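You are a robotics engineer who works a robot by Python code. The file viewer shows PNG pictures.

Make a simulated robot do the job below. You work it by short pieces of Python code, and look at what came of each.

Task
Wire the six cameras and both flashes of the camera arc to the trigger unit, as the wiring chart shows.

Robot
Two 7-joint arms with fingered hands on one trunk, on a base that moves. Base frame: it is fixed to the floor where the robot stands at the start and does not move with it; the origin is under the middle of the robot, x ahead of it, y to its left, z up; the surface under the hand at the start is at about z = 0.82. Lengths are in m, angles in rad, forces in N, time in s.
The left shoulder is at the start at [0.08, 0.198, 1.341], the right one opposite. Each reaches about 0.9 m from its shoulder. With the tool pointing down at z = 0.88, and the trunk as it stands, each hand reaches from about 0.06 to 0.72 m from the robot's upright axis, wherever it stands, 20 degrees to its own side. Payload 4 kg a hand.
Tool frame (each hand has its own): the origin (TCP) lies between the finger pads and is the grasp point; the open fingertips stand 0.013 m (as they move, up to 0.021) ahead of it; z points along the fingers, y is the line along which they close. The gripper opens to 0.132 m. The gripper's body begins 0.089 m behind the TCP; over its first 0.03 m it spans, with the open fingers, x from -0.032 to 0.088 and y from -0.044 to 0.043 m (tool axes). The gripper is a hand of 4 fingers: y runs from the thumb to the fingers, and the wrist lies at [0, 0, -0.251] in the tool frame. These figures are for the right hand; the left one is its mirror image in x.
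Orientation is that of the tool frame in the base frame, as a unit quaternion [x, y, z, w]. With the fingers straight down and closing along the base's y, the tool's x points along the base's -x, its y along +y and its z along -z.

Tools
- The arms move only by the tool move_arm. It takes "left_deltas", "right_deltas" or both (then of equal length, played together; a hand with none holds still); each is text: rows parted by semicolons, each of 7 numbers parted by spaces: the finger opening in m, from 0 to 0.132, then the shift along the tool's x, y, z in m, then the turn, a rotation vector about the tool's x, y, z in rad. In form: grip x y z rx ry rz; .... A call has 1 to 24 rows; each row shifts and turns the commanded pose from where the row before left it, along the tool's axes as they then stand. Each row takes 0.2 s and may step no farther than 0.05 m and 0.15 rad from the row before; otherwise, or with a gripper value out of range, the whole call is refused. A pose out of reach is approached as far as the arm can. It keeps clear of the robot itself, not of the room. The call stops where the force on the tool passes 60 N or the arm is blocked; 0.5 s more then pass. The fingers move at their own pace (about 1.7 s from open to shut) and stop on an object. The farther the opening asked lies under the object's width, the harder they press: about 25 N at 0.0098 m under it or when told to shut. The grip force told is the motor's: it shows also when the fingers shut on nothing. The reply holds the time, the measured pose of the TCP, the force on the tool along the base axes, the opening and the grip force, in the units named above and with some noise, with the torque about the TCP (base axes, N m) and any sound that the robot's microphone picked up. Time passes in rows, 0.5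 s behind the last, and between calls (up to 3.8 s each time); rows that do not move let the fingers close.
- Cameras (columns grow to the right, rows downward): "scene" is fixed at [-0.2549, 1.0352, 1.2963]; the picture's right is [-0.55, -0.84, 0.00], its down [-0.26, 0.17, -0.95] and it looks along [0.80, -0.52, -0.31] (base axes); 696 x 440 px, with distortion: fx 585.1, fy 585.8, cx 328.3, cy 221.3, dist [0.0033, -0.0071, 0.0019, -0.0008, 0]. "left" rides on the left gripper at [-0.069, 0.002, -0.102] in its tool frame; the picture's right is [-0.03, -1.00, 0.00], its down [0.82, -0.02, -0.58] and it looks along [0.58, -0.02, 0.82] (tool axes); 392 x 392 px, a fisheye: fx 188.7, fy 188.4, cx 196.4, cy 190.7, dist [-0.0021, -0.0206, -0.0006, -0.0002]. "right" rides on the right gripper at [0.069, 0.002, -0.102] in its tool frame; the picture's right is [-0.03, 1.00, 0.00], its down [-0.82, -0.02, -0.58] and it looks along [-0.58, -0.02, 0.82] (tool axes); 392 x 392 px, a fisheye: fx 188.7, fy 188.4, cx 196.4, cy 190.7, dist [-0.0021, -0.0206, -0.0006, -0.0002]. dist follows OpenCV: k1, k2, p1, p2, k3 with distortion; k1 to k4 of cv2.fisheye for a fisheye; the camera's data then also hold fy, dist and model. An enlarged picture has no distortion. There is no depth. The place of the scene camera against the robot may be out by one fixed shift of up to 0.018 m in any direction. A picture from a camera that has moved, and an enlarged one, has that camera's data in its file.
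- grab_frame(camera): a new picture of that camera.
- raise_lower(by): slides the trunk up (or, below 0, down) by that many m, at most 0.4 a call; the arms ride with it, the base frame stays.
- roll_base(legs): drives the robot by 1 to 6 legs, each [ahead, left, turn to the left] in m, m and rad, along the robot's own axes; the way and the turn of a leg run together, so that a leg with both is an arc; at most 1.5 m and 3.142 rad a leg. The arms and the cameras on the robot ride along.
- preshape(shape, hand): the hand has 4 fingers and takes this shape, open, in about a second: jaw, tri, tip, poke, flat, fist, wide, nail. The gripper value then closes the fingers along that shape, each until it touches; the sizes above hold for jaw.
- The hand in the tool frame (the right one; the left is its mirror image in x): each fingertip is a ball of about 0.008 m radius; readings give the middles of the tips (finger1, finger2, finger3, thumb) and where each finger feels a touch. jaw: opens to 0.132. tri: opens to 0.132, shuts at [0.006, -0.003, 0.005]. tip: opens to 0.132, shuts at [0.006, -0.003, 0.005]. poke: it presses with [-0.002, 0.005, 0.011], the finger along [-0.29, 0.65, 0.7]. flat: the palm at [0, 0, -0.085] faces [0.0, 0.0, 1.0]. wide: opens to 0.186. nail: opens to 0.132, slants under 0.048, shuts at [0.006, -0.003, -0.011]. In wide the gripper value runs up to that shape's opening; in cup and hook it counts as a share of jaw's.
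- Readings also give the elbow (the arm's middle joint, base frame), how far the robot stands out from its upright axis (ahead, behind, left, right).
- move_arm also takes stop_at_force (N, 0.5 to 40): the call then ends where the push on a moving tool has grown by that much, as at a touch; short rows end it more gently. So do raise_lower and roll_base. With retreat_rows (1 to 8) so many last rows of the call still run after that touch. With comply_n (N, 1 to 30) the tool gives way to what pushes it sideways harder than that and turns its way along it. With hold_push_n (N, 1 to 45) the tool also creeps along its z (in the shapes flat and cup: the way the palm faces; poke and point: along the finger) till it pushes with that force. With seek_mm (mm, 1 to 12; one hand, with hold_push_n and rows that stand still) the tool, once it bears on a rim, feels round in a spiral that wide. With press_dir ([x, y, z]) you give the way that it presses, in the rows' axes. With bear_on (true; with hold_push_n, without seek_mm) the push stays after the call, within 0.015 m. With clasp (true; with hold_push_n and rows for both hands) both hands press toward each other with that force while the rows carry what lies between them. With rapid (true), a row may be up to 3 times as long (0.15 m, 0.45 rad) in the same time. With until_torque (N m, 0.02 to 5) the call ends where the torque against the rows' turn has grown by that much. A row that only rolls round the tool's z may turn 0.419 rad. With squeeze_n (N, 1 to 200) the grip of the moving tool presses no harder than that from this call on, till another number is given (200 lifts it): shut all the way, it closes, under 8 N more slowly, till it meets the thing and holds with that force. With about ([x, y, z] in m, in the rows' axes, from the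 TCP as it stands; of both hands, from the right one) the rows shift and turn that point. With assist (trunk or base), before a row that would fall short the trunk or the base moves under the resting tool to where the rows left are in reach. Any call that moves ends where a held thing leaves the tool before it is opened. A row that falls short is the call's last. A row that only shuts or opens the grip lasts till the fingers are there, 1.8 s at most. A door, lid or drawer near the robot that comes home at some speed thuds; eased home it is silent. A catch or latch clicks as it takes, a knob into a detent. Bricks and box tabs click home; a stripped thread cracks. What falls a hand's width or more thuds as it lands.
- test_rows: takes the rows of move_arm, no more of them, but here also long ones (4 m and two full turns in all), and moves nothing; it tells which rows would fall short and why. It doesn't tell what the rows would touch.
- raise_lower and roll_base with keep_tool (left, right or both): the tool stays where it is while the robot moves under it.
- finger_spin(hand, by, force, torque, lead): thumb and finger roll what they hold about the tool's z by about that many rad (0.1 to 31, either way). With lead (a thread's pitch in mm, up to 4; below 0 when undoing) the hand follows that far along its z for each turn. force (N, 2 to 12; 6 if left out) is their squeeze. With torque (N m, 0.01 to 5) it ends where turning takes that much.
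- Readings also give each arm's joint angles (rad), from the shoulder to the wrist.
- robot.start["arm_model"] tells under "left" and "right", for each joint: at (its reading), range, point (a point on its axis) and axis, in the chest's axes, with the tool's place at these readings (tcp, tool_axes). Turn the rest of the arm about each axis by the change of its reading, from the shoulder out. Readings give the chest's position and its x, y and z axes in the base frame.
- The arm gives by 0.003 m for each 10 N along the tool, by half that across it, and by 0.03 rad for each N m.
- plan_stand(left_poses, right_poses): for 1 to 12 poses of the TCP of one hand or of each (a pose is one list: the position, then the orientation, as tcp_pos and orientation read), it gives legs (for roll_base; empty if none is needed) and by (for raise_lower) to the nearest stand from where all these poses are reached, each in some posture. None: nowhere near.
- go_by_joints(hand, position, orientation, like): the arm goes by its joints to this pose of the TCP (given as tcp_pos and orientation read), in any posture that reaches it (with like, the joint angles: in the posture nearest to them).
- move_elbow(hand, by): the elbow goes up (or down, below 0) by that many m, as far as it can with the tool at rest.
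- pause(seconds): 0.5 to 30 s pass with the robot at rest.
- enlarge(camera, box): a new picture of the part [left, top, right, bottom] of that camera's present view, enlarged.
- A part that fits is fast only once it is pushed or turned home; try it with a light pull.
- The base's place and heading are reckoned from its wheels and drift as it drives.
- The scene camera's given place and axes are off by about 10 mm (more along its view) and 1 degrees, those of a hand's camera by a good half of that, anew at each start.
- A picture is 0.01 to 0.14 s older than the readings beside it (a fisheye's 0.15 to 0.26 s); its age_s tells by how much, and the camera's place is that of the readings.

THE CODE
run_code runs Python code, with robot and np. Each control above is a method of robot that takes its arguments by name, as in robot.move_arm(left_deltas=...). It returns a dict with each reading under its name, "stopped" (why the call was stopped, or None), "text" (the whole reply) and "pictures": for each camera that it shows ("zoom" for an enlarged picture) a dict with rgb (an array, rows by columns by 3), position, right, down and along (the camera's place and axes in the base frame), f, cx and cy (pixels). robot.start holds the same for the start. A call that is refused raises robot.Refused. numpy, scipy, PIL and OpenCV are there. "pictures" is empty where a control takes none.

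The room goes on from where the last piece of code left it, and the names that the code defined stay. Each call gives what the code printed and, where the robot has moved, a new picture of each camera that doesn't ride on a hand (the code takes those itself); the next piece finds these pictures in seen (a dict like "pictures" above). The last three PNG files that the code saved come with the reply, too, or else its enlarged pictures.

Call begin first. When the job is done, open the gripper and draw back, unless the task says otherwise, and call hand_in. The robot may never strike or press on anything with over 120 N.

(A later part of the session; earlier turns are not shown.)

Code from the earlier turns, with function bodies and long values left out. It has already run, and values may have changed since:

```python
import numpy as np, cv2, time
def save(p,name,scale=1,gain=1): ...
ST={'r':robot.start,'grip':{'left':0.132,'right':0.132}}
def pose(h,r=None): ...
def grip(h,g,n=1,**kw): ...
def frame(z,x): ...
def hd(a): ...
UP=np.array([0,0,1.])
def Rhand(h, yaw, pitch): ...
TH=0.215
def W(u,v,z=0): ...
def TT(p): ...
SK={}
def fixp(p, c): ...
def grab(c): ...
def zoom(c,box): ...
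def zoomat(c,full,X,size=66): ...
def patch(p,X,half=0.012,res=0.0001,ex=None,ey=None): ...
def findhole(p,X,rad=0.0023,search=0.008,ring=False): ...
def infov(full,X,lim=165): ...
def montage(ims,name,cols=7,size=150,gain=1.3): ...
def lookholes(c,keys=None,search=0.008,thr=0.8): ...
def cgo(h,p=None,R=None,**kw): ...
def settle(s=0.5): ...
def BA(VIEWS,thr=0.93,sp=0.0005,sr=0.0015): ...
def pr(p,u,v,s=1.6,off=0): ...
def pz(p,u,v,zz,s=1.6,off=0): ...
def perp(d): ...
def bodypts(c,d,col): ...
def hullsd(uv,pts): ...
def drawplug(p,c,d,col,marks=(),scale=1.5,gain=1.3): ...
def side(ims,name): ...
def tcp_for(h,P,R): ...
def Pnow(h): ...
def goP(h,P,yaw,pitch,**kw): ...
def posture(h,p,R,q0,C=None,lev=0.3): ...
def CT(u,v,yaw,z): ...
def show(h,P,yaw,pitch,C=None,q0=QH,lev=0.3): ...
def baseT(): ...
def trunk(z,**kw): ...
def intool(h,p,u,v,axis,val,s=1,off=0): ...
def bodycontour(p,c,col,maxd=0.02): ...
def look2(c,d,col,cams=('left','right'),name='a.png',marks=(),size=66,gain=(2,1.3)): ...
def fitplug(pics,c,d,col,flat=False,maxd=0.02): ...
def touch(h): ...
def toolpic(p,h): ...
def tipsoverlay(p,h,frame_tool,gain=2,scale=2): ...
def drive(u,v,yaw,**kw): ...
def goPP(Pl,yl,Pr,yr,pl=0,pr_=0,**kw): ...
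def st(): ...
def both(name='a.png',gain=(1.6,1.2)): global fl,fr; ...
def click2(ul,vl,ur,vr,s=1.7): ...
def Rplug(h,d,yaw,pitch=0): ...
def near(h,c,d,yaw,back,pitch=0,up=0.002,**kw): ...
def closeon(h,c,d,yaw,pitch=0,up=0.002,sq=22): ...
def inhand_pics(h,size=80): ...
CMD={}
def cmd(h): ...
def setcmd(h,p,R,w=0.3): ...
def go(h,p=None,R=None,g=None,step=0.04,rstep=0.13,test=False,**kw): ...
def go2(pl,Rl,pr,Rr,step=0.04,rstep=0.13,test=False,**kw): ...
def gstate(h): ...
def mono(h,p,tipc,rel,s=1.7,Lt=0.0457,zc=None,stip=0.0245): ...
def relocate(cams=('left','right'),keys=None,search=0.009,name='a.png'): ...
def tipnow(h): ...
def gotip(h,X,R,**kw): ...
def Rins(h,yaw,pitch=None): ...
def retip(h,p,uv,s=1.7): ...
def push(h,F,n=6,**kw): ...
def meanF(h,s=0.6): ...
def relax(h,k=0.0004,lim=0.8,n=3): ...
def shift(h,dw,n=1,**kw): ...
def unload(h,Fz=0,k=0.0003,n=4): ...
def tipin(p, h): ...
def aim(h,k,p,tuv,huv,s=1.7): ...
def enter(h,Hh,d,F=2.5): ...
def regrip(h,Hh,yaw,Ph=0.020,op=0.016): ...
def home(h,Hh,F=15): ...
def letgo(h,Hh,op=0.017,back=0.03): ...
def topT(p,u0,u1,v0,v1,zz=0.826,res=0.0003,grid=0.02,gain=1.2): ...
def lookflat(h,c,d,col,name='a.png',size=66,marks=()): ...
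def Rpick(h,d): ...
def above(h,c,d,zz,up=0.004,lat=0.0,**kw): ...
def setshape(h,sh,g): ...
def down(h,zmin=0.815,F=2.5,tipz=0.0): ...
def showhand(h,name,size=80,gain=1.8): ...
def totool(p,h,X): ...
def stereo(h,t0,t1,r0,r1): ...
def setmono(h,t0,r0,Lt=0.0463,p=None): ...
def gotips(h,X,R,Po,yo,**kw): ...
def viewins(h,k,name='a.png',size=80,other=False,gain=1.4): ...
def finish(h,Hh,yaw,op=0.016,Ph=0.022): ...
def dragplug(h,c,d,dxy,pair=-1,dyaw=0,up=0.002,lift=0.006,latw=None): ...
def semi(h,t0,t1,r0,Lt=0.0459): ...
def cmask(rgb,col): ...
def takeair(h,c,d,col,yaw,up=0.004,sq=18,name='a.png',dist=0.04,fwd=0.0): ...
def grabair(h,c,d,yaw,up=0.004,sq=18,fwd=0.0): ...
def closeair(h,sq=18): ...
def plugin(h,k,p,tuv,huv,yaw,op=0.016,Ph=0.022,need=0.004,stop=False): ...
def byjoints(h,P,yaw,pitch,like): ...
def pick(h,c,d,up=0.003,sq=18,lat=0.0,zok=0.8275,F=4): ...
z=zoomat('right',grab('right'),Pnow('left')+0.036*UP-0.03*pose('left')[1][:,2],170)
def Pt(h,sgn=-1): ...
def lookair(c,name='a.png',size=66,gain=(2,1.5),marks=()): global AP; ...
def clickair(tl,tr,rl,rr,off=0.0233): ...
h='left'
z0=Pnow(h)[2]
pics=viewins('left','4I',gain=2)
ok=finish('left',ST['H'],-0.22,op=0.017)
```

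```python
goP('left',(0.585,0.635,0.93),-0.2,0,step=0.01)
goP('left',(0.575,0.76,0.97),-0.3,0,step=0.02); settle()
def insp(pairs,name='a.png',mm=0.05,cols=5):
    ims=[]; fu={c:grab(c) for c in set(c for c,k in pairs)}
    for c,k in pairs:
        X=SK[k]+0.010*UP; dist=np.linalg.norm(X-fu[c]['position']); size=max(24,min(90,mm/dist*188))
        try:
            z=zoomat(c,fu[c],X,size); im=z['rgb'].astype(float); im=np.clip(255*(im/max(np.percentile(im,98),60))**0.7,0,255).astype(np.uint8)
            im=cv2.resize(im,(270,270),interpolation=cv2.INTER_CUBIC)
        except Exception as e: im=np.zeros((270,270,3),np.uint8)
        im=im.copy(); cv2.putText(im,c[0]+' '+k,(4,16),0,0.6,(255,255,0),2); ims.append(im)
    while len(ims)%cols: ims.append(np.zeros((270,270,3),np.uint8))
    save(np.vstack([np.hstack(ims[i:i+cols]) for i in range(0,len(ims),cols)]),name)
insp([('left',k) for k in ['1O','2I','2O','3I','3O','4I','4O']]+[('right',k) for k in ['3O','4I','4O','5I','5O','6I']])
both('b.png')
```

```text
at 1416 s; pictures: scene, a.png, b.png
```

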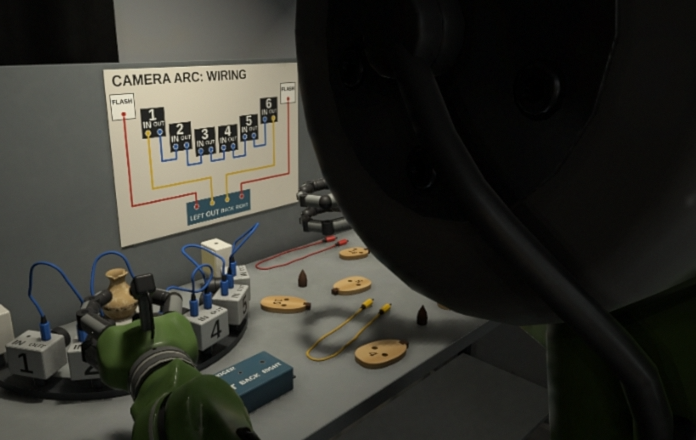

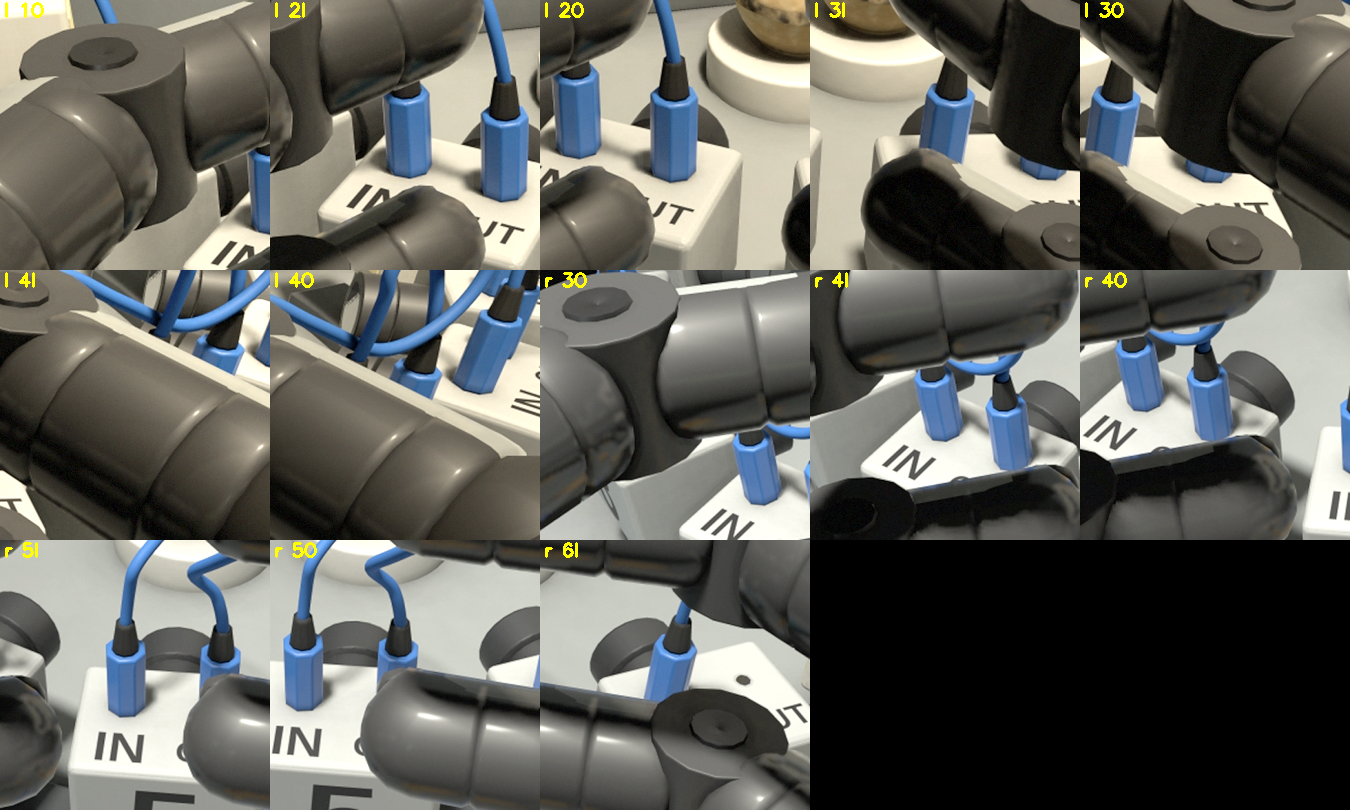

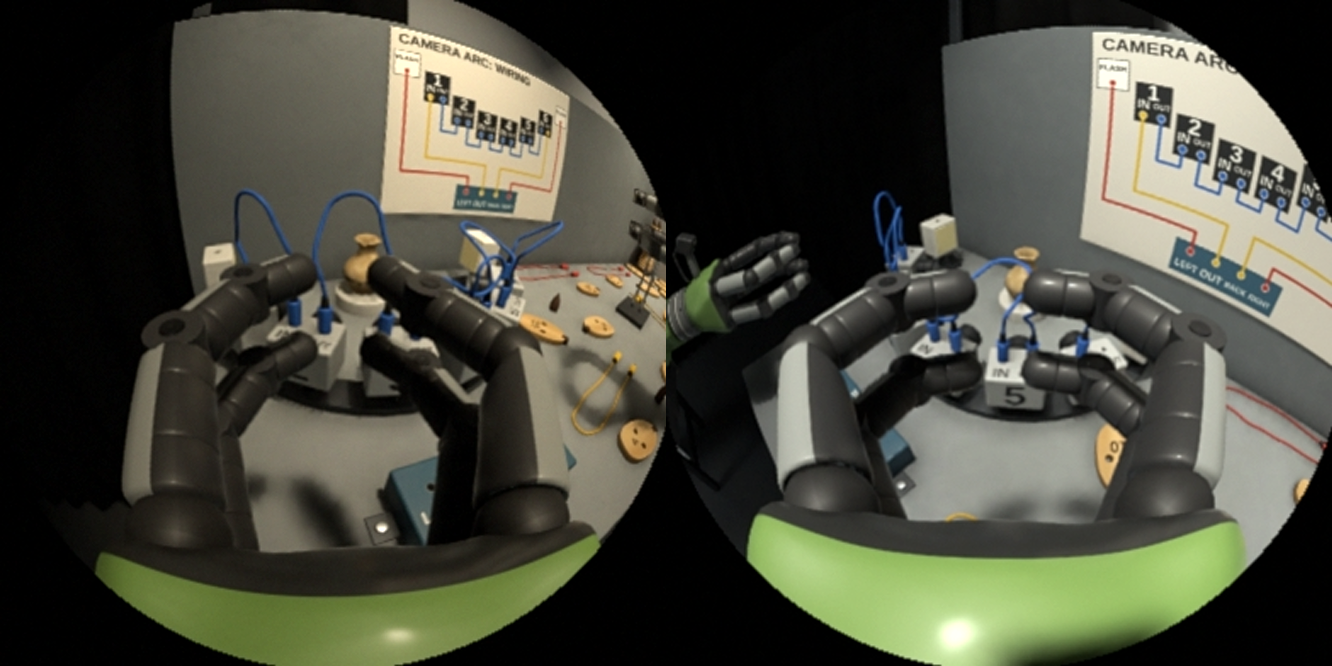

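```python
trunk(1.40); settle(); CMD.clear()
goP('left',(0.58,0.88,1.12),0.15,0.1,step=0.03); settle()
def bright(p,g=0.4,s=1.7):
    im=p['rgb'].astype(float); im=cv2.GaussianBlur(im,(0,0),0.7); im=np.clip(255*(im/255.)**g*1.3,0,255).astype(np.uint8)
    return cv2.resize(im,None,fx=s,fy=s,interpolation=cv2.INTER_CUBIC)
A1=grab('left'); A2=grab('right')
save(np.hstack([bright(A1),bright(A2)]),'a.png'); st(); print(ST['r']['trunk travel left (down, up)'])
insp([('scene',k) for k in ['1O','2I','2O','3I','3O','4I','4O','5I','5O','6I']],'b.png',mm=0.17)
```

```text
left P [0.5789 0.8795 1.1187] yaw 0.14 pitch 0.10 q [-0.209, -1.018, 1.681, 0.916, 1.77, 0.424, -0.393] F [1.0, -0.5, 0.8] w 0.0169 touch None
right P [0.5794 0.4603 1.1392] yaw 0.70 pitch 0.10 q [0.524, 0.087, 0.318, 1.58, 1.782, -1.539, 0.911] F [-0.5, 0.3, 0.2] w 0.0159 touch None
t 1420.7 base [-0.0395  0.7099  0.003   1.3976] []
[-0.808, 0.032]
at 1421 s; pictures: scene, a.png, b.png
```

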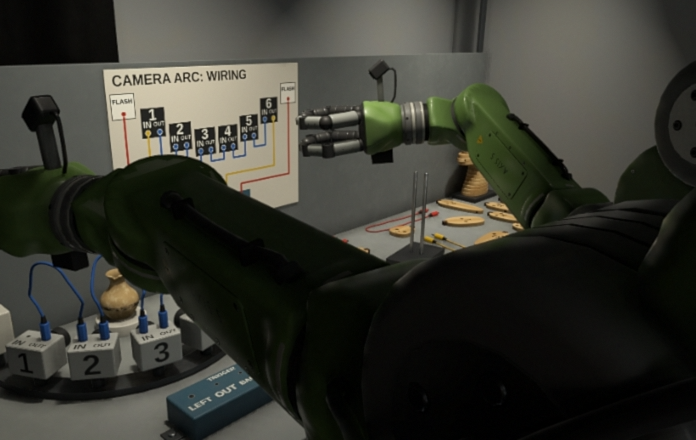

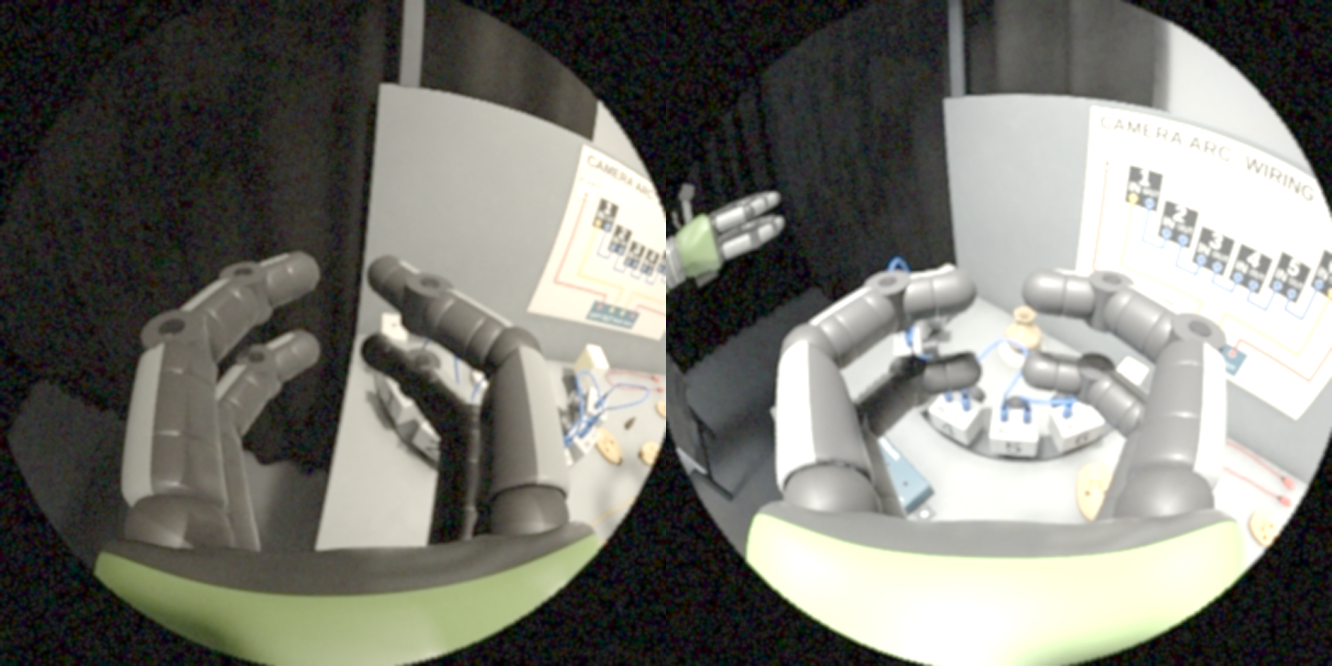

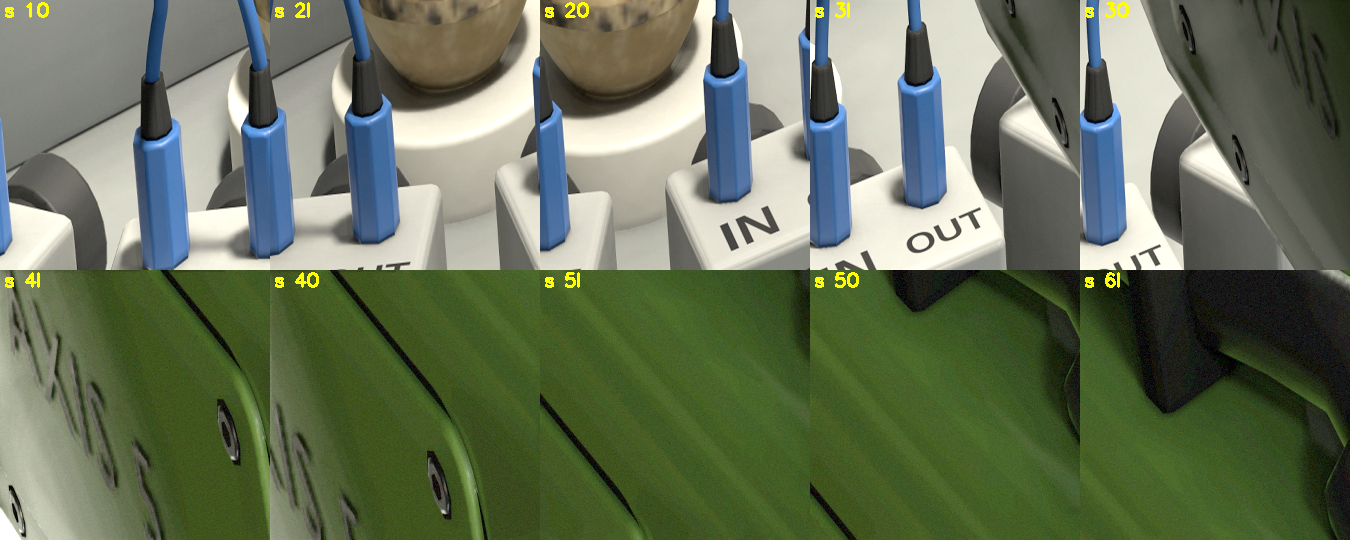

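```python
for uv in [(310,472),(270,462),(245,450),(80,400),(35,385)]: print('L',TT(pz(A1,*uv,0.0,1.7)))
for uv in [(820,288),(760,320),(690,365)]: print('R',TT(pz(A2,uv[0]-666,uv[1],0.0,1.7)))
for uv in [(318,545),(340,420),(357,315)]: print('table edge',TT(pz(A1,*uv,0.821,1.7)))
goP('left',(0.58,0.88,1.14),-0.45,0.1,step=0.03); st()
```

```text
L [0.9663 0.9953 0.    ]
L [0.9784 1.163  0.    ]
L [1.0087 1.2806 0.    ]
L [0.995  2.3058 0.    ]
L [0.9507 2.8074 0.    ]
R [1.0223 2.7635 0.    ]
R [0.4521 2.8357 0.    ]
R [-0.3286  2.9305  0.    ]
table edge [0.5447 0.8851 0.821 ]
table edge [0.7292 0.8837 0.821 ]
table edge [0.9697 0.8812 0.821 ]
Traceback (most recent call last):
  File "code177", line 4, in <module>
    goP('left',(0.58,0.88,1.14),-0.45,0.1,step=0.03); st()
    ~~~^^^^^^^^^^^^^^^^^^^^^^^^^^^^^^^^^^^^^^^^^^^^^
  File "code33", line 3, in goP
    R=Rhand(h,TH+yaw,pitch); return cgo(h,tcp_for(h,W(*P),R),R,**kw)
                                    ~~~^^^^^^^^^^^^^^^^^^^^^^^^^^^^^
RuntimeError: left hand would fall short: row 2, 3, 4, 5 (row 2: joint 3, 5 at its end (1 is at the shoulder); short by 0.003 m and 0.07 rad; another posture of the arm reaches the last pose; with assist the robot looks for a place from which the rows are in reach)
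left fingertips at the last pose, as now bent (base frame): [[0.385, 0.999, 1.177], [0.383, 0.998, 1.141], [0.375, 0.966, 1.141], [0.377, 0.966, 1.177]]
at 1421 s; pictures: scene
```

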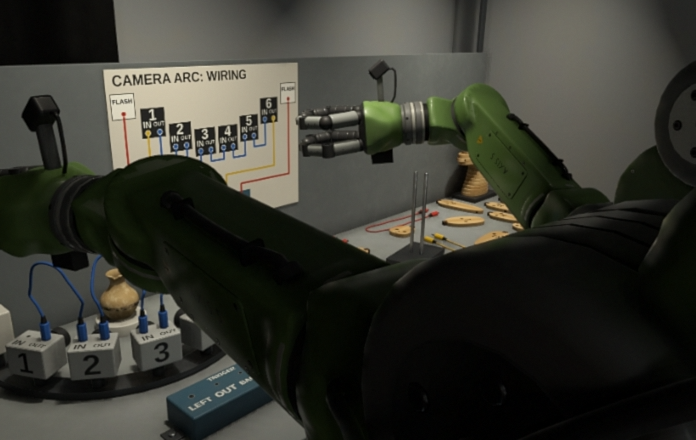

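```python
goP('left',(0.59,0.90,1.17),0.15,0.0,step=0.03)
byjoints('left',(0.58,0.92,1.18),-0.45,0.15,[0.15,-0.4,0.9,1.5,0.9,-0.9,1.2])
goP('right',(0.54,0.42,1.10),0.9,0.8,step=0.03)
drive(0.06,0.55,0.0); CMD.clear()
goP('right',(0.58,0.28,0.98),np.pi/2,np.pi/2,step=0.03); settle(); st()
z=zoomat('right',grab('right'),W(0.57,0.36,0.826),300)
save(topT(z,0.40,0.76,0.18,0.60,res=0.0005),'a.png'); both('b.png')
```

```text
Traceback (most recent call last):
  File "code178", line 2, in <module>
    byjoints('left',(0.58,0.92,1.18),-0.45,0.15,[0.15,-0.4,0.9,1.5,0.9,-0.9,1.2])
    ~~~~~~~~^^^^^^^^^^^^^^^^^^^^^^^^^^^^^^^^^^^^^^^^^^^^^^^^^^^^^^^^^^^^^^^^^^^^^
  File "code149", line 3, in byjoints
    r=upd(robot.go_by_joints(hand=h,position=[float(x) for x in p],orientation=[float(x) for x in quat(R)],like=like)); CMD.pop(h,None); print(r['stopped']); settle(); return r
          ~~~~~~~~~~~~~~~~~~^^^^^^^^^^^^^^^^^^^^^^^^^^^^^^^^^^^^^^^^^^^^^^^^^^^^^^^^^^^^^^^^^^^^^^^^^^^^^^^^^^^^^^^^^
Refused: it found no way there; nothing moved
at 1421 s; pictures: scene
```

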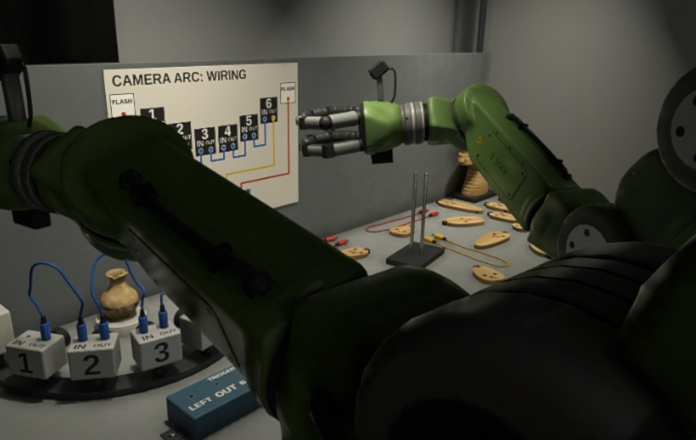

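```python
st()
for P,yaw,pitch,like in [((0.58,0.92,1.16),0.0,0.5,[0.0,-0.6,1.3,1.3,0.15,-1.0,1.9]),((0.58,0.90,1.16),0.1,0.3,[-0.1,-0.6,1.3,1.3,0.0,-0.7,1.7]),((0.58,0.95,1.16),-0.2,0.3,[0.15,-0.4,0.9,1.5,0.7,-0.9,1.4])]:
    try: byjoints('left',P,yaw,pitch,like); break
    except robot.Refused as e: print(e)
st()
```

```text
left P [0.5902 0.8996 1.1709] yaw 0.14 pitch 0.01 q [-0.14, -0.958, 1.593, 1.077, 1.951, 0.365, -0.585] F [-0.3, 0.0, 0.8] w 0.0169 touch None
right P [0.5801 0.4587 1.1402] yaw 0.70 pitch 0.10 q [0.524, 0.068, 0.365, 1.553, 1.782, -1.539, 0.915] F [-0.1, -0.6, 0.7] w 0.0159 touch None
t 1421.5 base [-0.0395  0.7099  0.003   1.3956] []
None
left P [0.5806 0.9205 1.1593] yaw 0.00 pitch 0.50 q [0.049, -0.684, 1.527, 1.264, 0.389, -1.218, 1.854] F [0.3, 0.1, 0.4] w 0.0169 touch None
right P [0.5795 0.4599 1.1389] yaw 0.70 pitch 0.10 q [0.524, 0.04, 0.419, 1.524, 1.784, -1.541, 0.911] F [-0.7, 0.7, -0.5] w 0.0159 touch None
t 1425.0 base [-0.0395  0.7099  0.003   1.3929] []
at 1425 s; pictures: scene
```

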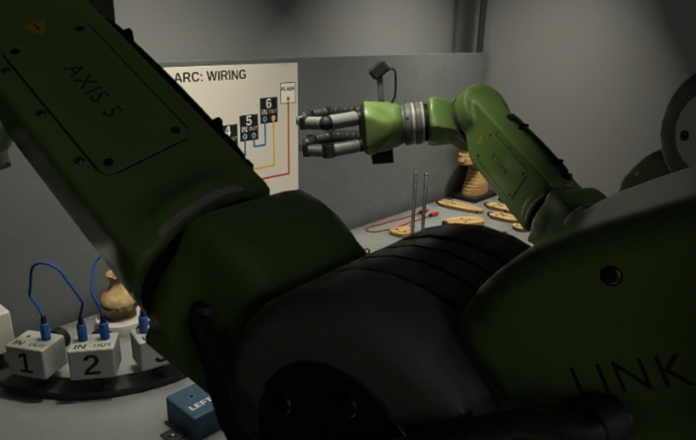

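```python
goP('left',(0.58,0.93,1.17),-0.35,0.3,step=0.03)
goP('right',(0.54,0.42,1.10),0.9,0.8,step=0.03)
drive(0.06,0.55,0.0); CMD.clear()
goP('right',(0.58,0.28,0.98),np.pi/2,np.pi/2,step=0.03); settle(); st()
z=zoomat('right',grab('right'),W(0.57,0.36,0.826),300)
save(topT(z,0.40,0.76,0.18,0.60,res=0.0005),'a.png'); both('b.png')
```

```text
base [0.0621 0.5464 0.002  1.3982]
left P [0.6788 0.7706 1.1706] yaw -0.36 pitch 0.30 q [0.333, -0.602, 1.332, 1.309, 1.126, -1.194, 1.166] F [0.3, 0.1, -0.3] w 0.0169 touch None
right P [0.5783 0.2805 0.9797] yaw -0.11 pitch 1.57 q [0.124, 0.059, 0.667, 1.269, 1.096, -2.641, 0.977] F [-0.3, -0.8, 0.3] w 0.0159 touch None
t 1433.1 base [0.0621 0.5464 0.002  1.4016] []
at 1433 s; pictures: scene, a.png, b.png
```

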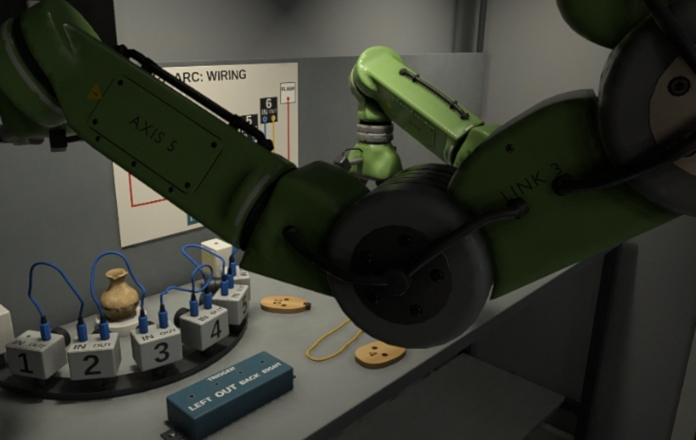

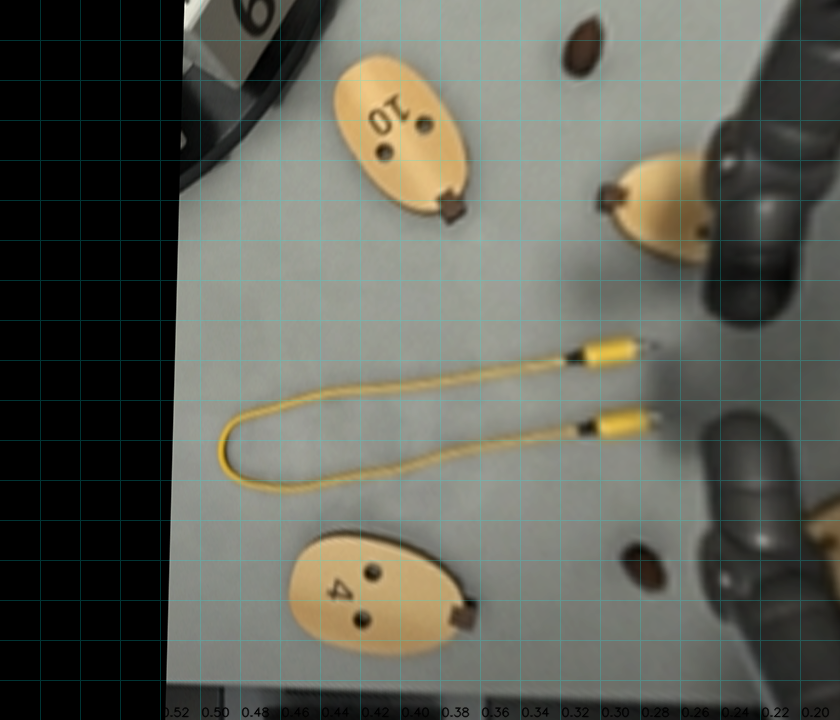

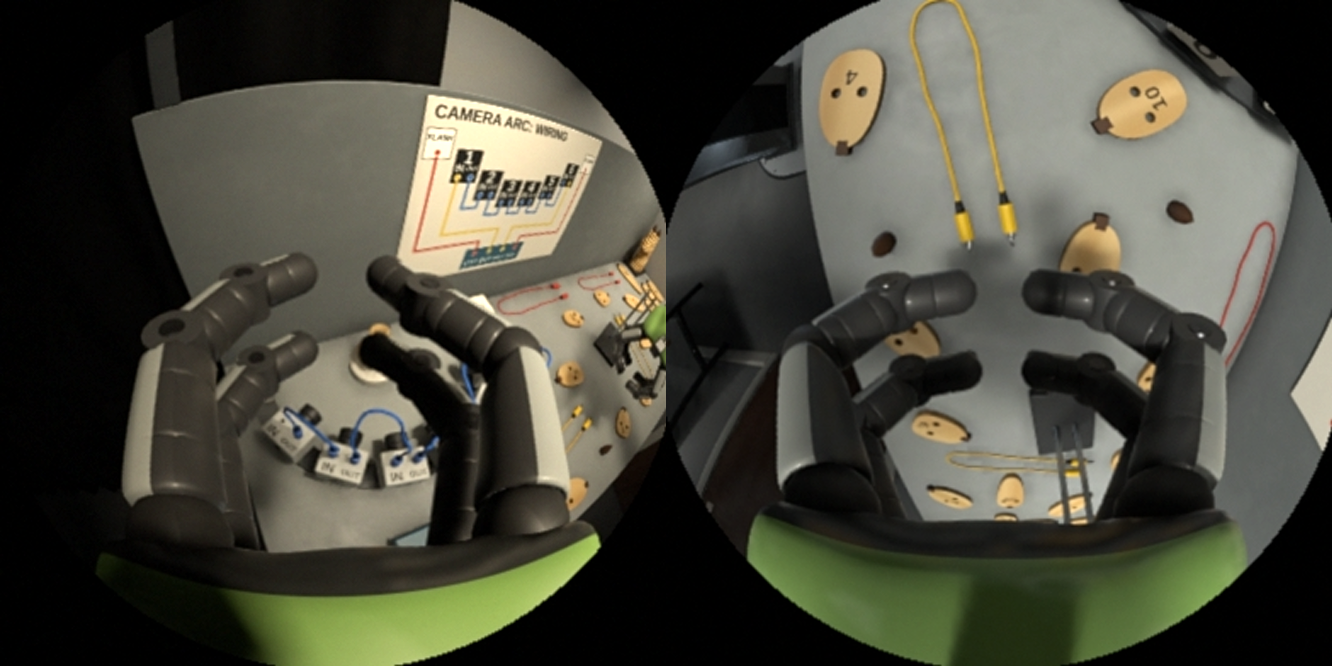

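```python
setshape('right','tip',0.021)
c=W(0.584,0.295,0.8267); d=hd(TH-np.pi/2+0.13)
above('right',c,d,0.885,step=0.02); settle()
c,d=lookflat('right',c,d,'y'); st()
```

```text
plug [0.5848 0.2983 0.8267] [ 0.1798 -0.9837  0.    ] res 0.16
left P [0.679  0.7705 1.1706] yaw -0.36 pitch 0.30 q [0.333, -0.602, 1.332, 1.309, 1.124, -1.194, 1.166] F [0.1, 0.0, 0.0] w 0.0169 touch None
right P [0.5847 0.2991 0.8838] yaw -0.83 pitch 1.57 q [0.08, 0.141, 0.354, 1.272, 0.777, -2.201, 0.565] F [-0.9, 0.1, -0.6] w 0.02 touch None
t 1438.5 base [0.0621 0.5464 0.002  1.4016] []
at 1438 s; pictures: scene, a.png
```

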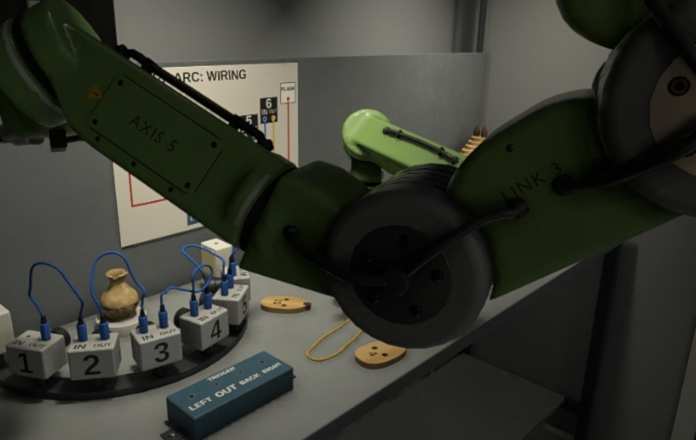

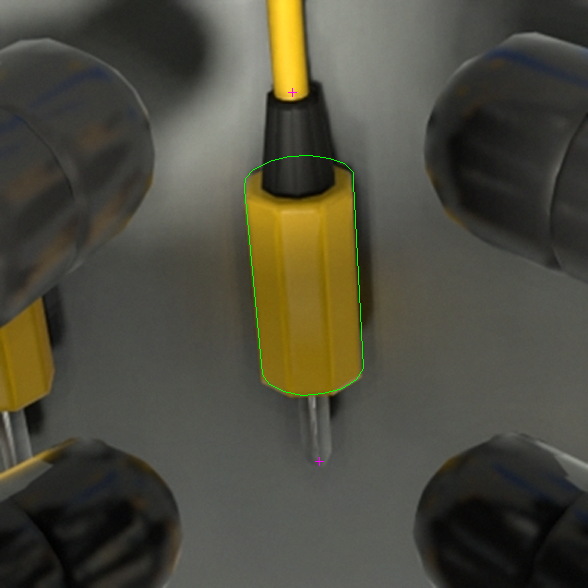

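```python
c2,d2=dragplug('right',c,d,W(0.014,0.028,0)-W(0,0,0),dyaw=-0.1)
setshape('right','nail',0.019)
above('right',c2,d2,0.875,step=0.02); settle()
c,d=lookflat('right',c2,d2,'y'); both('b.png')
```

```text
STOP stopped in row 14 (right hand): the force on the tool changed by as much as was asked; the commanded pose now lies on the row's line, as far along as the tool got
P z 0.8286 None
[None, [-0.0185, 0.0063, 0.0068], [-0.0176, -0.0054, 0.009], None]
[None, [-0.0189, 0.0053, 0.0117], [-0.0187, -0.0039, 0.0119], None]
STOP stopped in row 3 (right hand): the force on the tool changed by as much as was asked; the commanded pose now lies on the row's line, as far along as the tool got
plug [0.6004 0.3276 0.8267] [ 0.0876 -0.9962  0.    ] res 0.27
at 1458 s; pictures: scene, a.png, b.png
```

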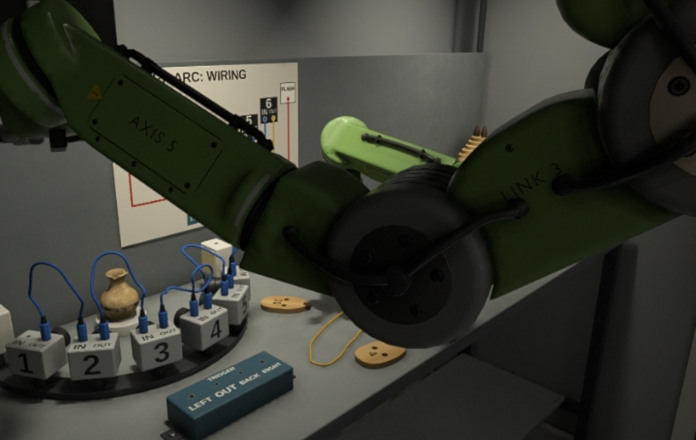

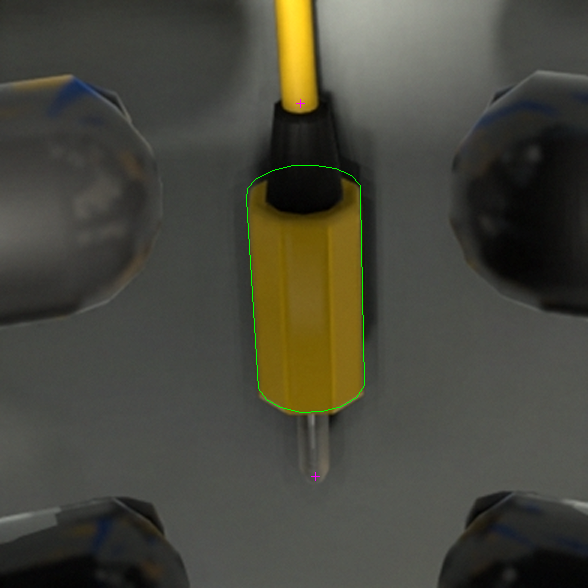

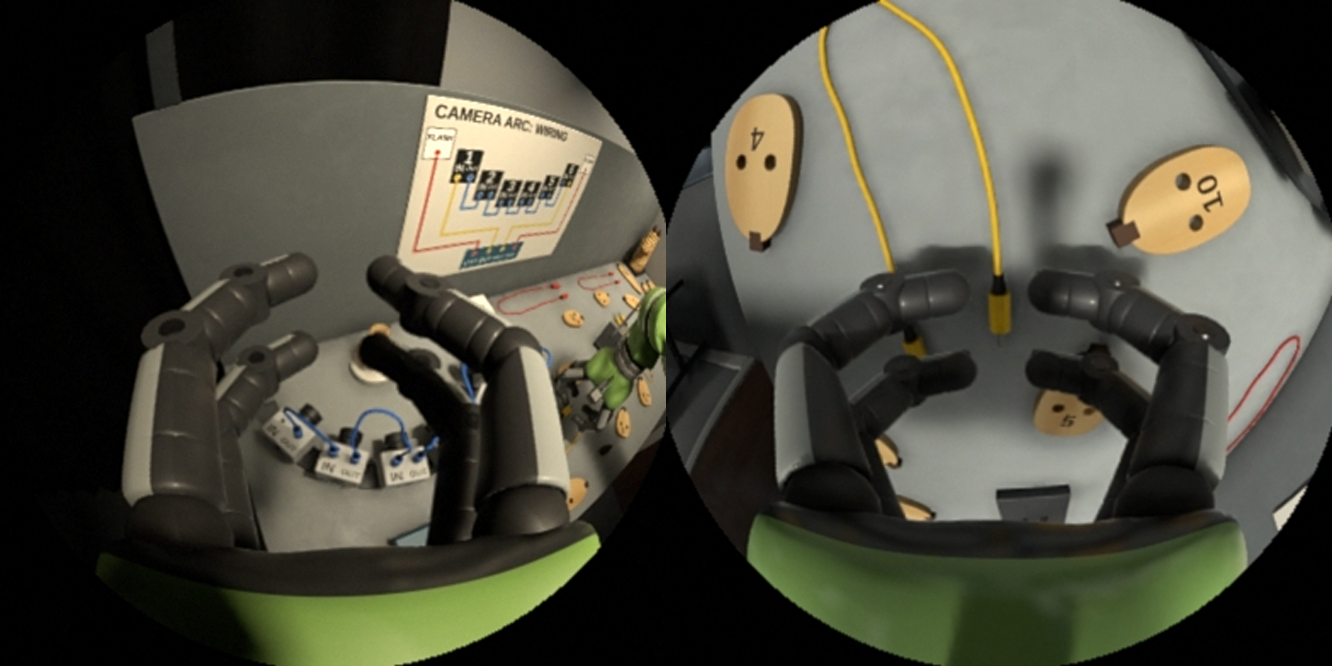

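```python
pick('right',c,d,up=0.0035,F=5)
showhand('right','a.png'); st()
```

```text
STOP stopped in row 18 (right hand): the force on the tool changed by as much as was asked; the commanded pose now lies on the row's line, as far along as the tool got
P z 0.8243 None
P z 0.8238 [[0.0176, 0.0176, -0.0024], [-0.0187, 0.0165, -0.0033], [-0.0178, -0.015, -0.003], [0.0182, -0.0176, -0.0024]]
right NO GRIP [[0.0181, 0.0057, -0.0027], None, None, [0.0182, -0.0068, -0.003]]
right grip: ahead of pads 0.9 mm, skew 1.1, z -11.4, x -18.5, halfgap 11.2, gf 18 Q [0.0184, 0.0052, -0.0036] [0.0178, -0.0068, -0.0027]
right grip: ahead of pads 0.9 mm, skew 0.1, z -11.4, x -18.6, halfgap 11.2, gf 18 Q None None
right grip: ahead of pads 1.0 mm, skew 1.0, z -11.3, x -18.9, halfgap 11.2, gf 18 Q None None
right grip: ahead of pads 0.7 mm, skew 1.5, z -11.6, x -18.5, halfgap 11.2, gf 18 Q None None
right grip: ahead of pads 0.7 mm, skew 0.8, z -11.6, x -18.1, halfgap 11.2, gf 18 Q None None
left P [0.6791 0.7714 1.1707] yaw -0.36 pitch 0.30 q [0.333, -0.602, 1.332, 1.309, 1.126, -1.194, 1.166] F [-0.6, -0.1, -0.2] w 0.0169 touch None
right P [0.6008 0.3315 0.8379] yaw -3.21 pitch 1.57 q [0.009, 0.243, 0.267, 1.089, 0.639, -1.955, 0.546] F [-0.6, 0.0, -0.1] w 0.0011 touch [None, [-0.0189, 0.0057, -0.0112], [-0.0174, -0.0056, -0.012], None]
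t 1470.5 base [0.0621 0.5464 0.002  1.401 ] []
at 1471 s; pictures: scene, a.png
```

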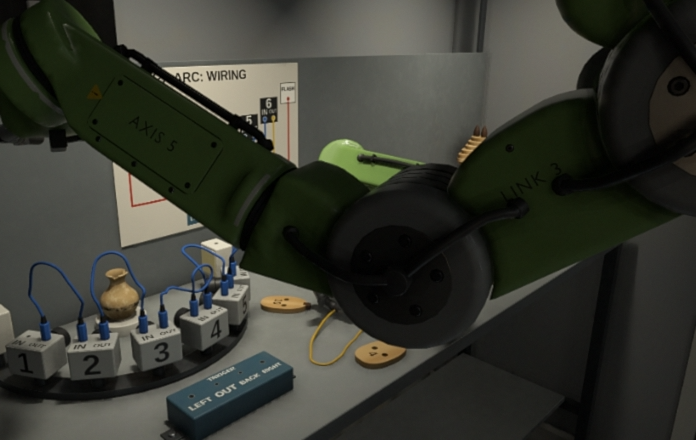

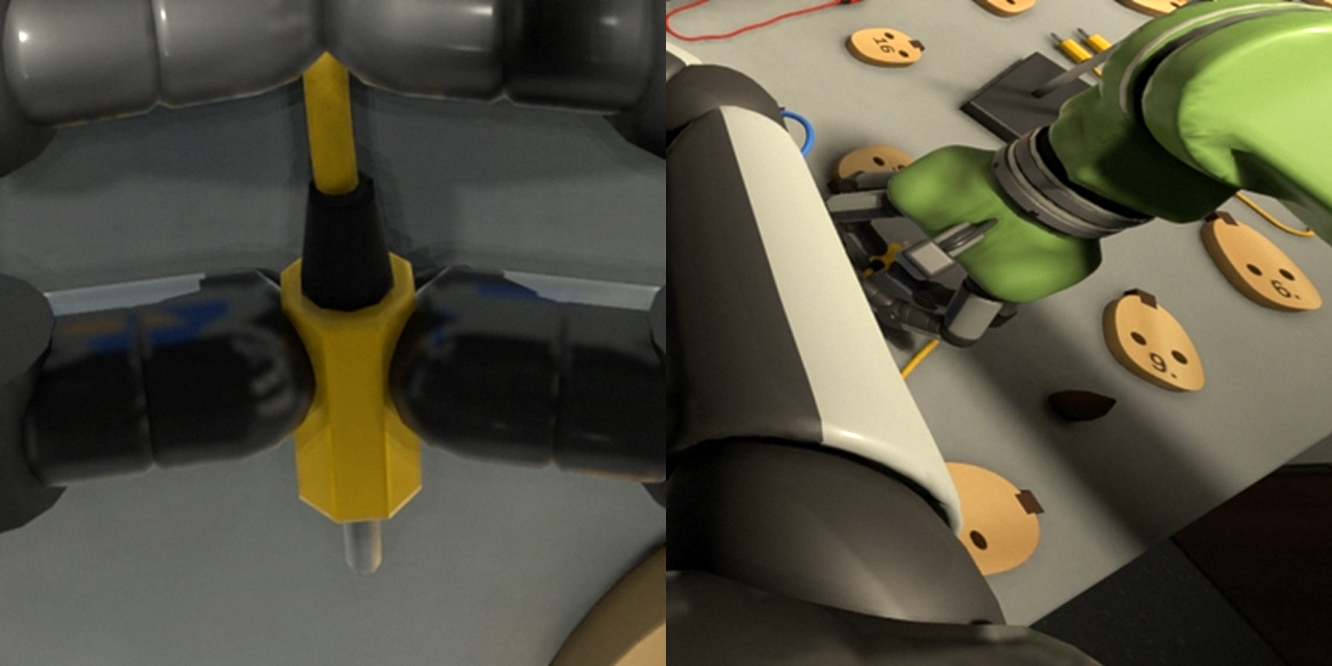

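```python
R=cmd('right')[1]
cgo('right',tcp_for('right',W(0.575,0.34,0.94),R),R,step=0.015)
goP('right',(0.565,0.34,1.04),1.2,1.3,step=0.015,rstep=0.08); gstate('right')
q=ST['r']['right_joint angles']
for b in [(-0.06,0.50,0,1.42),(-0.1,0.45,0,1.42)]:
    C=CT(*b)
    show('right',(0.565,0.34,1.04),1.2,1.3,C=C,q0=q)
    show('right',(0.56,0.33,1.15),0.8,0.7,C=C,q0=q)
    show('right',(0.56,0.33,1.33),0.55,0.0,C=C,q0=[0,-0.2,0.7,1.8,0.9,-0.9,1.2])
st(); both('a.png')
```

```text
right grip: ahead of pads 1.9 mm, skew 0.6, z -10.4, x -18.4, halfgap 11.2, gf 18 Q None None
right (0.565, 0.34, 1.04) 1.2 q [ 0.01  0.31  1.08  0.33  0.91 -2.    1.05] err 0.0000 mg 0.30 elbow [0.24 0.3  1.27] wrist [0.55 0.29 1.28]
right (0.56, 0.33, 1.15) 0.8 q [ 0.23 -0.18  1.36  0.82  1.27 -1.79  1.23] err 0.0000 mg 0.30 elbow [0.15 0.27 1.22] wrist [0.44 0.2  1.32]
right (0.56, 0.33, 1.33) 0.55 q [ 0.28 -0.35  1.2   1.42  1.37 -1.21  1.18] err 0.0000 mg 0.46 elbow [0.11 0.28 1.18] wrist [0.35 0.2  1.35]
right (0.565, 0.34, 1.04) 1.2 q [-0.08  0.58  0.77  0.33  0.86 -1.91  1.07] err 0.0000 mg 0.30 elbow [0.24 0.27 1.28] wrist [0.55 0.29 1.28]
right (0.56, 0.33, 1.15) 0.8 q [ 0.1  -0.04  1.36  0.61  1.14 -1.62  1.2 ] err 0.0000 mg 0.30 elbow [0.14 0.23 1.25] wrist [0.44 0.2  1.32]
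right (0.56, 0.33, 1.33) 0.55 q [ 0.13 -0.34  1.36  1.15  1.23 -1.02  1.1 ] err 0.0000 mg 0.30 elbow [0.08 0.24 1.2 ] wrist [0.35 0.2  1.35]
left P [0.6788 0.7713 1.1709] yaw -0.36 pitch 0.30 q [0.333, -0.602, 1.33, 1.309, 1.126, -1.194, 1.166] F [-0.1, 0.1, 0.0] w 0.0169 touch None
right P [0.5638 0.3395 1.0387] yaw 1.20 pitch 1.30 q [0.138, -0.195, 1.133, 1.127, 1.37, -2.627, 1.445] F [0.1, 0.5, -0.3] w 0.0001 touch [None, [-0.0187, 0.0061, -0.0101], [-0.0181, -0.0047, -0.0107], None]
t 1474.4 base [0.0621 0.5464 0.002  1.401 ] []
at 1475 s; pictures: scene, a.png
```

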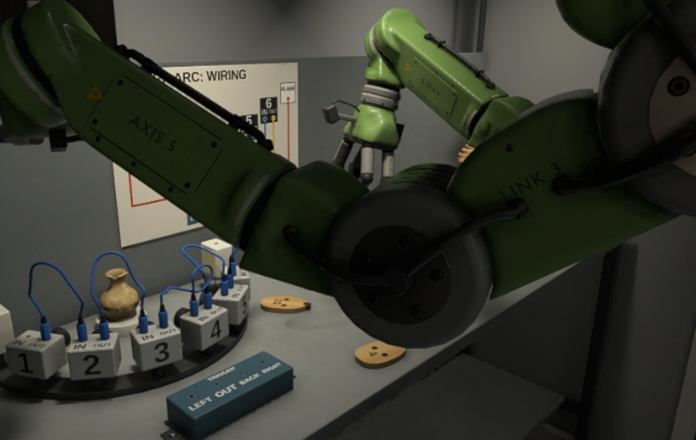

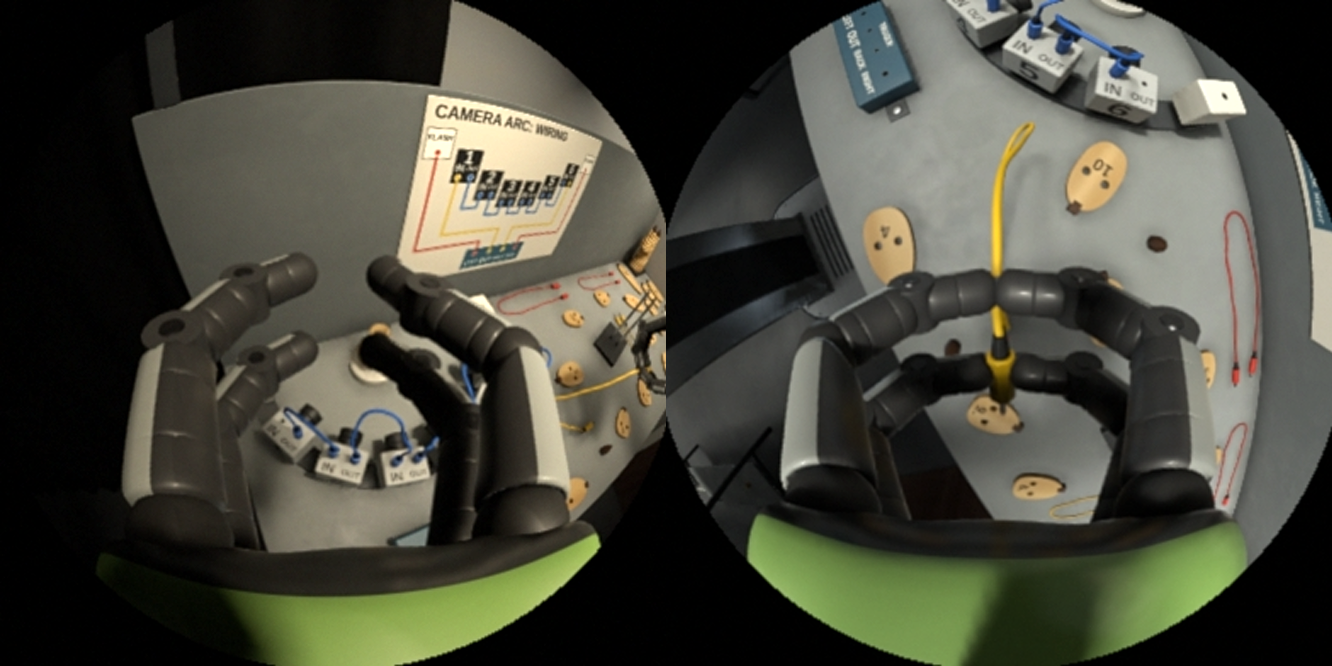

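```python
h='right'
cgo(h,tcp_for(h,W(0.585,0.335,0.93),R),R,step=0.03,rstep=0.12); gstate(h)
cgo(h,tcp_for(h,W(0.600,0.328,0.845),R),R,step=0.025); gstate(h)
down(h); grip(h,0.019,n=2); CMD.pop(h,None); p,R_=pose(h); go(h,p+0.048*UP,R,step=0.01); settle()
c=Pnow(h).copy(); c[2]=0.8267; c=c+0.004*d
c,d=lookflat(h,c,d,'y'); both('b.png')
```

```text
right grip: ahead of pads 2.5 mm, skew 0.5, z -9.8, x -17.7, halfgap 10.8, gf 18 Q None None
right grip: ahead of pads 4.3 mm, skew 1.0, z -8.2, x -18.3, halfgap 11.1, gf 18 Q None None
STOP stopped in row 16 (right hand): the force on the tool changed by as much as was asked; the commanded pose now lies on the row's line, as far along as the tool got
P z 0.8242 [None, [-0.0187, 0.0058, -0.0083], [-0.0177, -0.0047, -0.0089], None]
plug [0.6    0.3233 0.8267] [ 0.0365 -0.9993  0.    ] res 0.27
at 1484 s; pictures: scene, a.png, b.png
```

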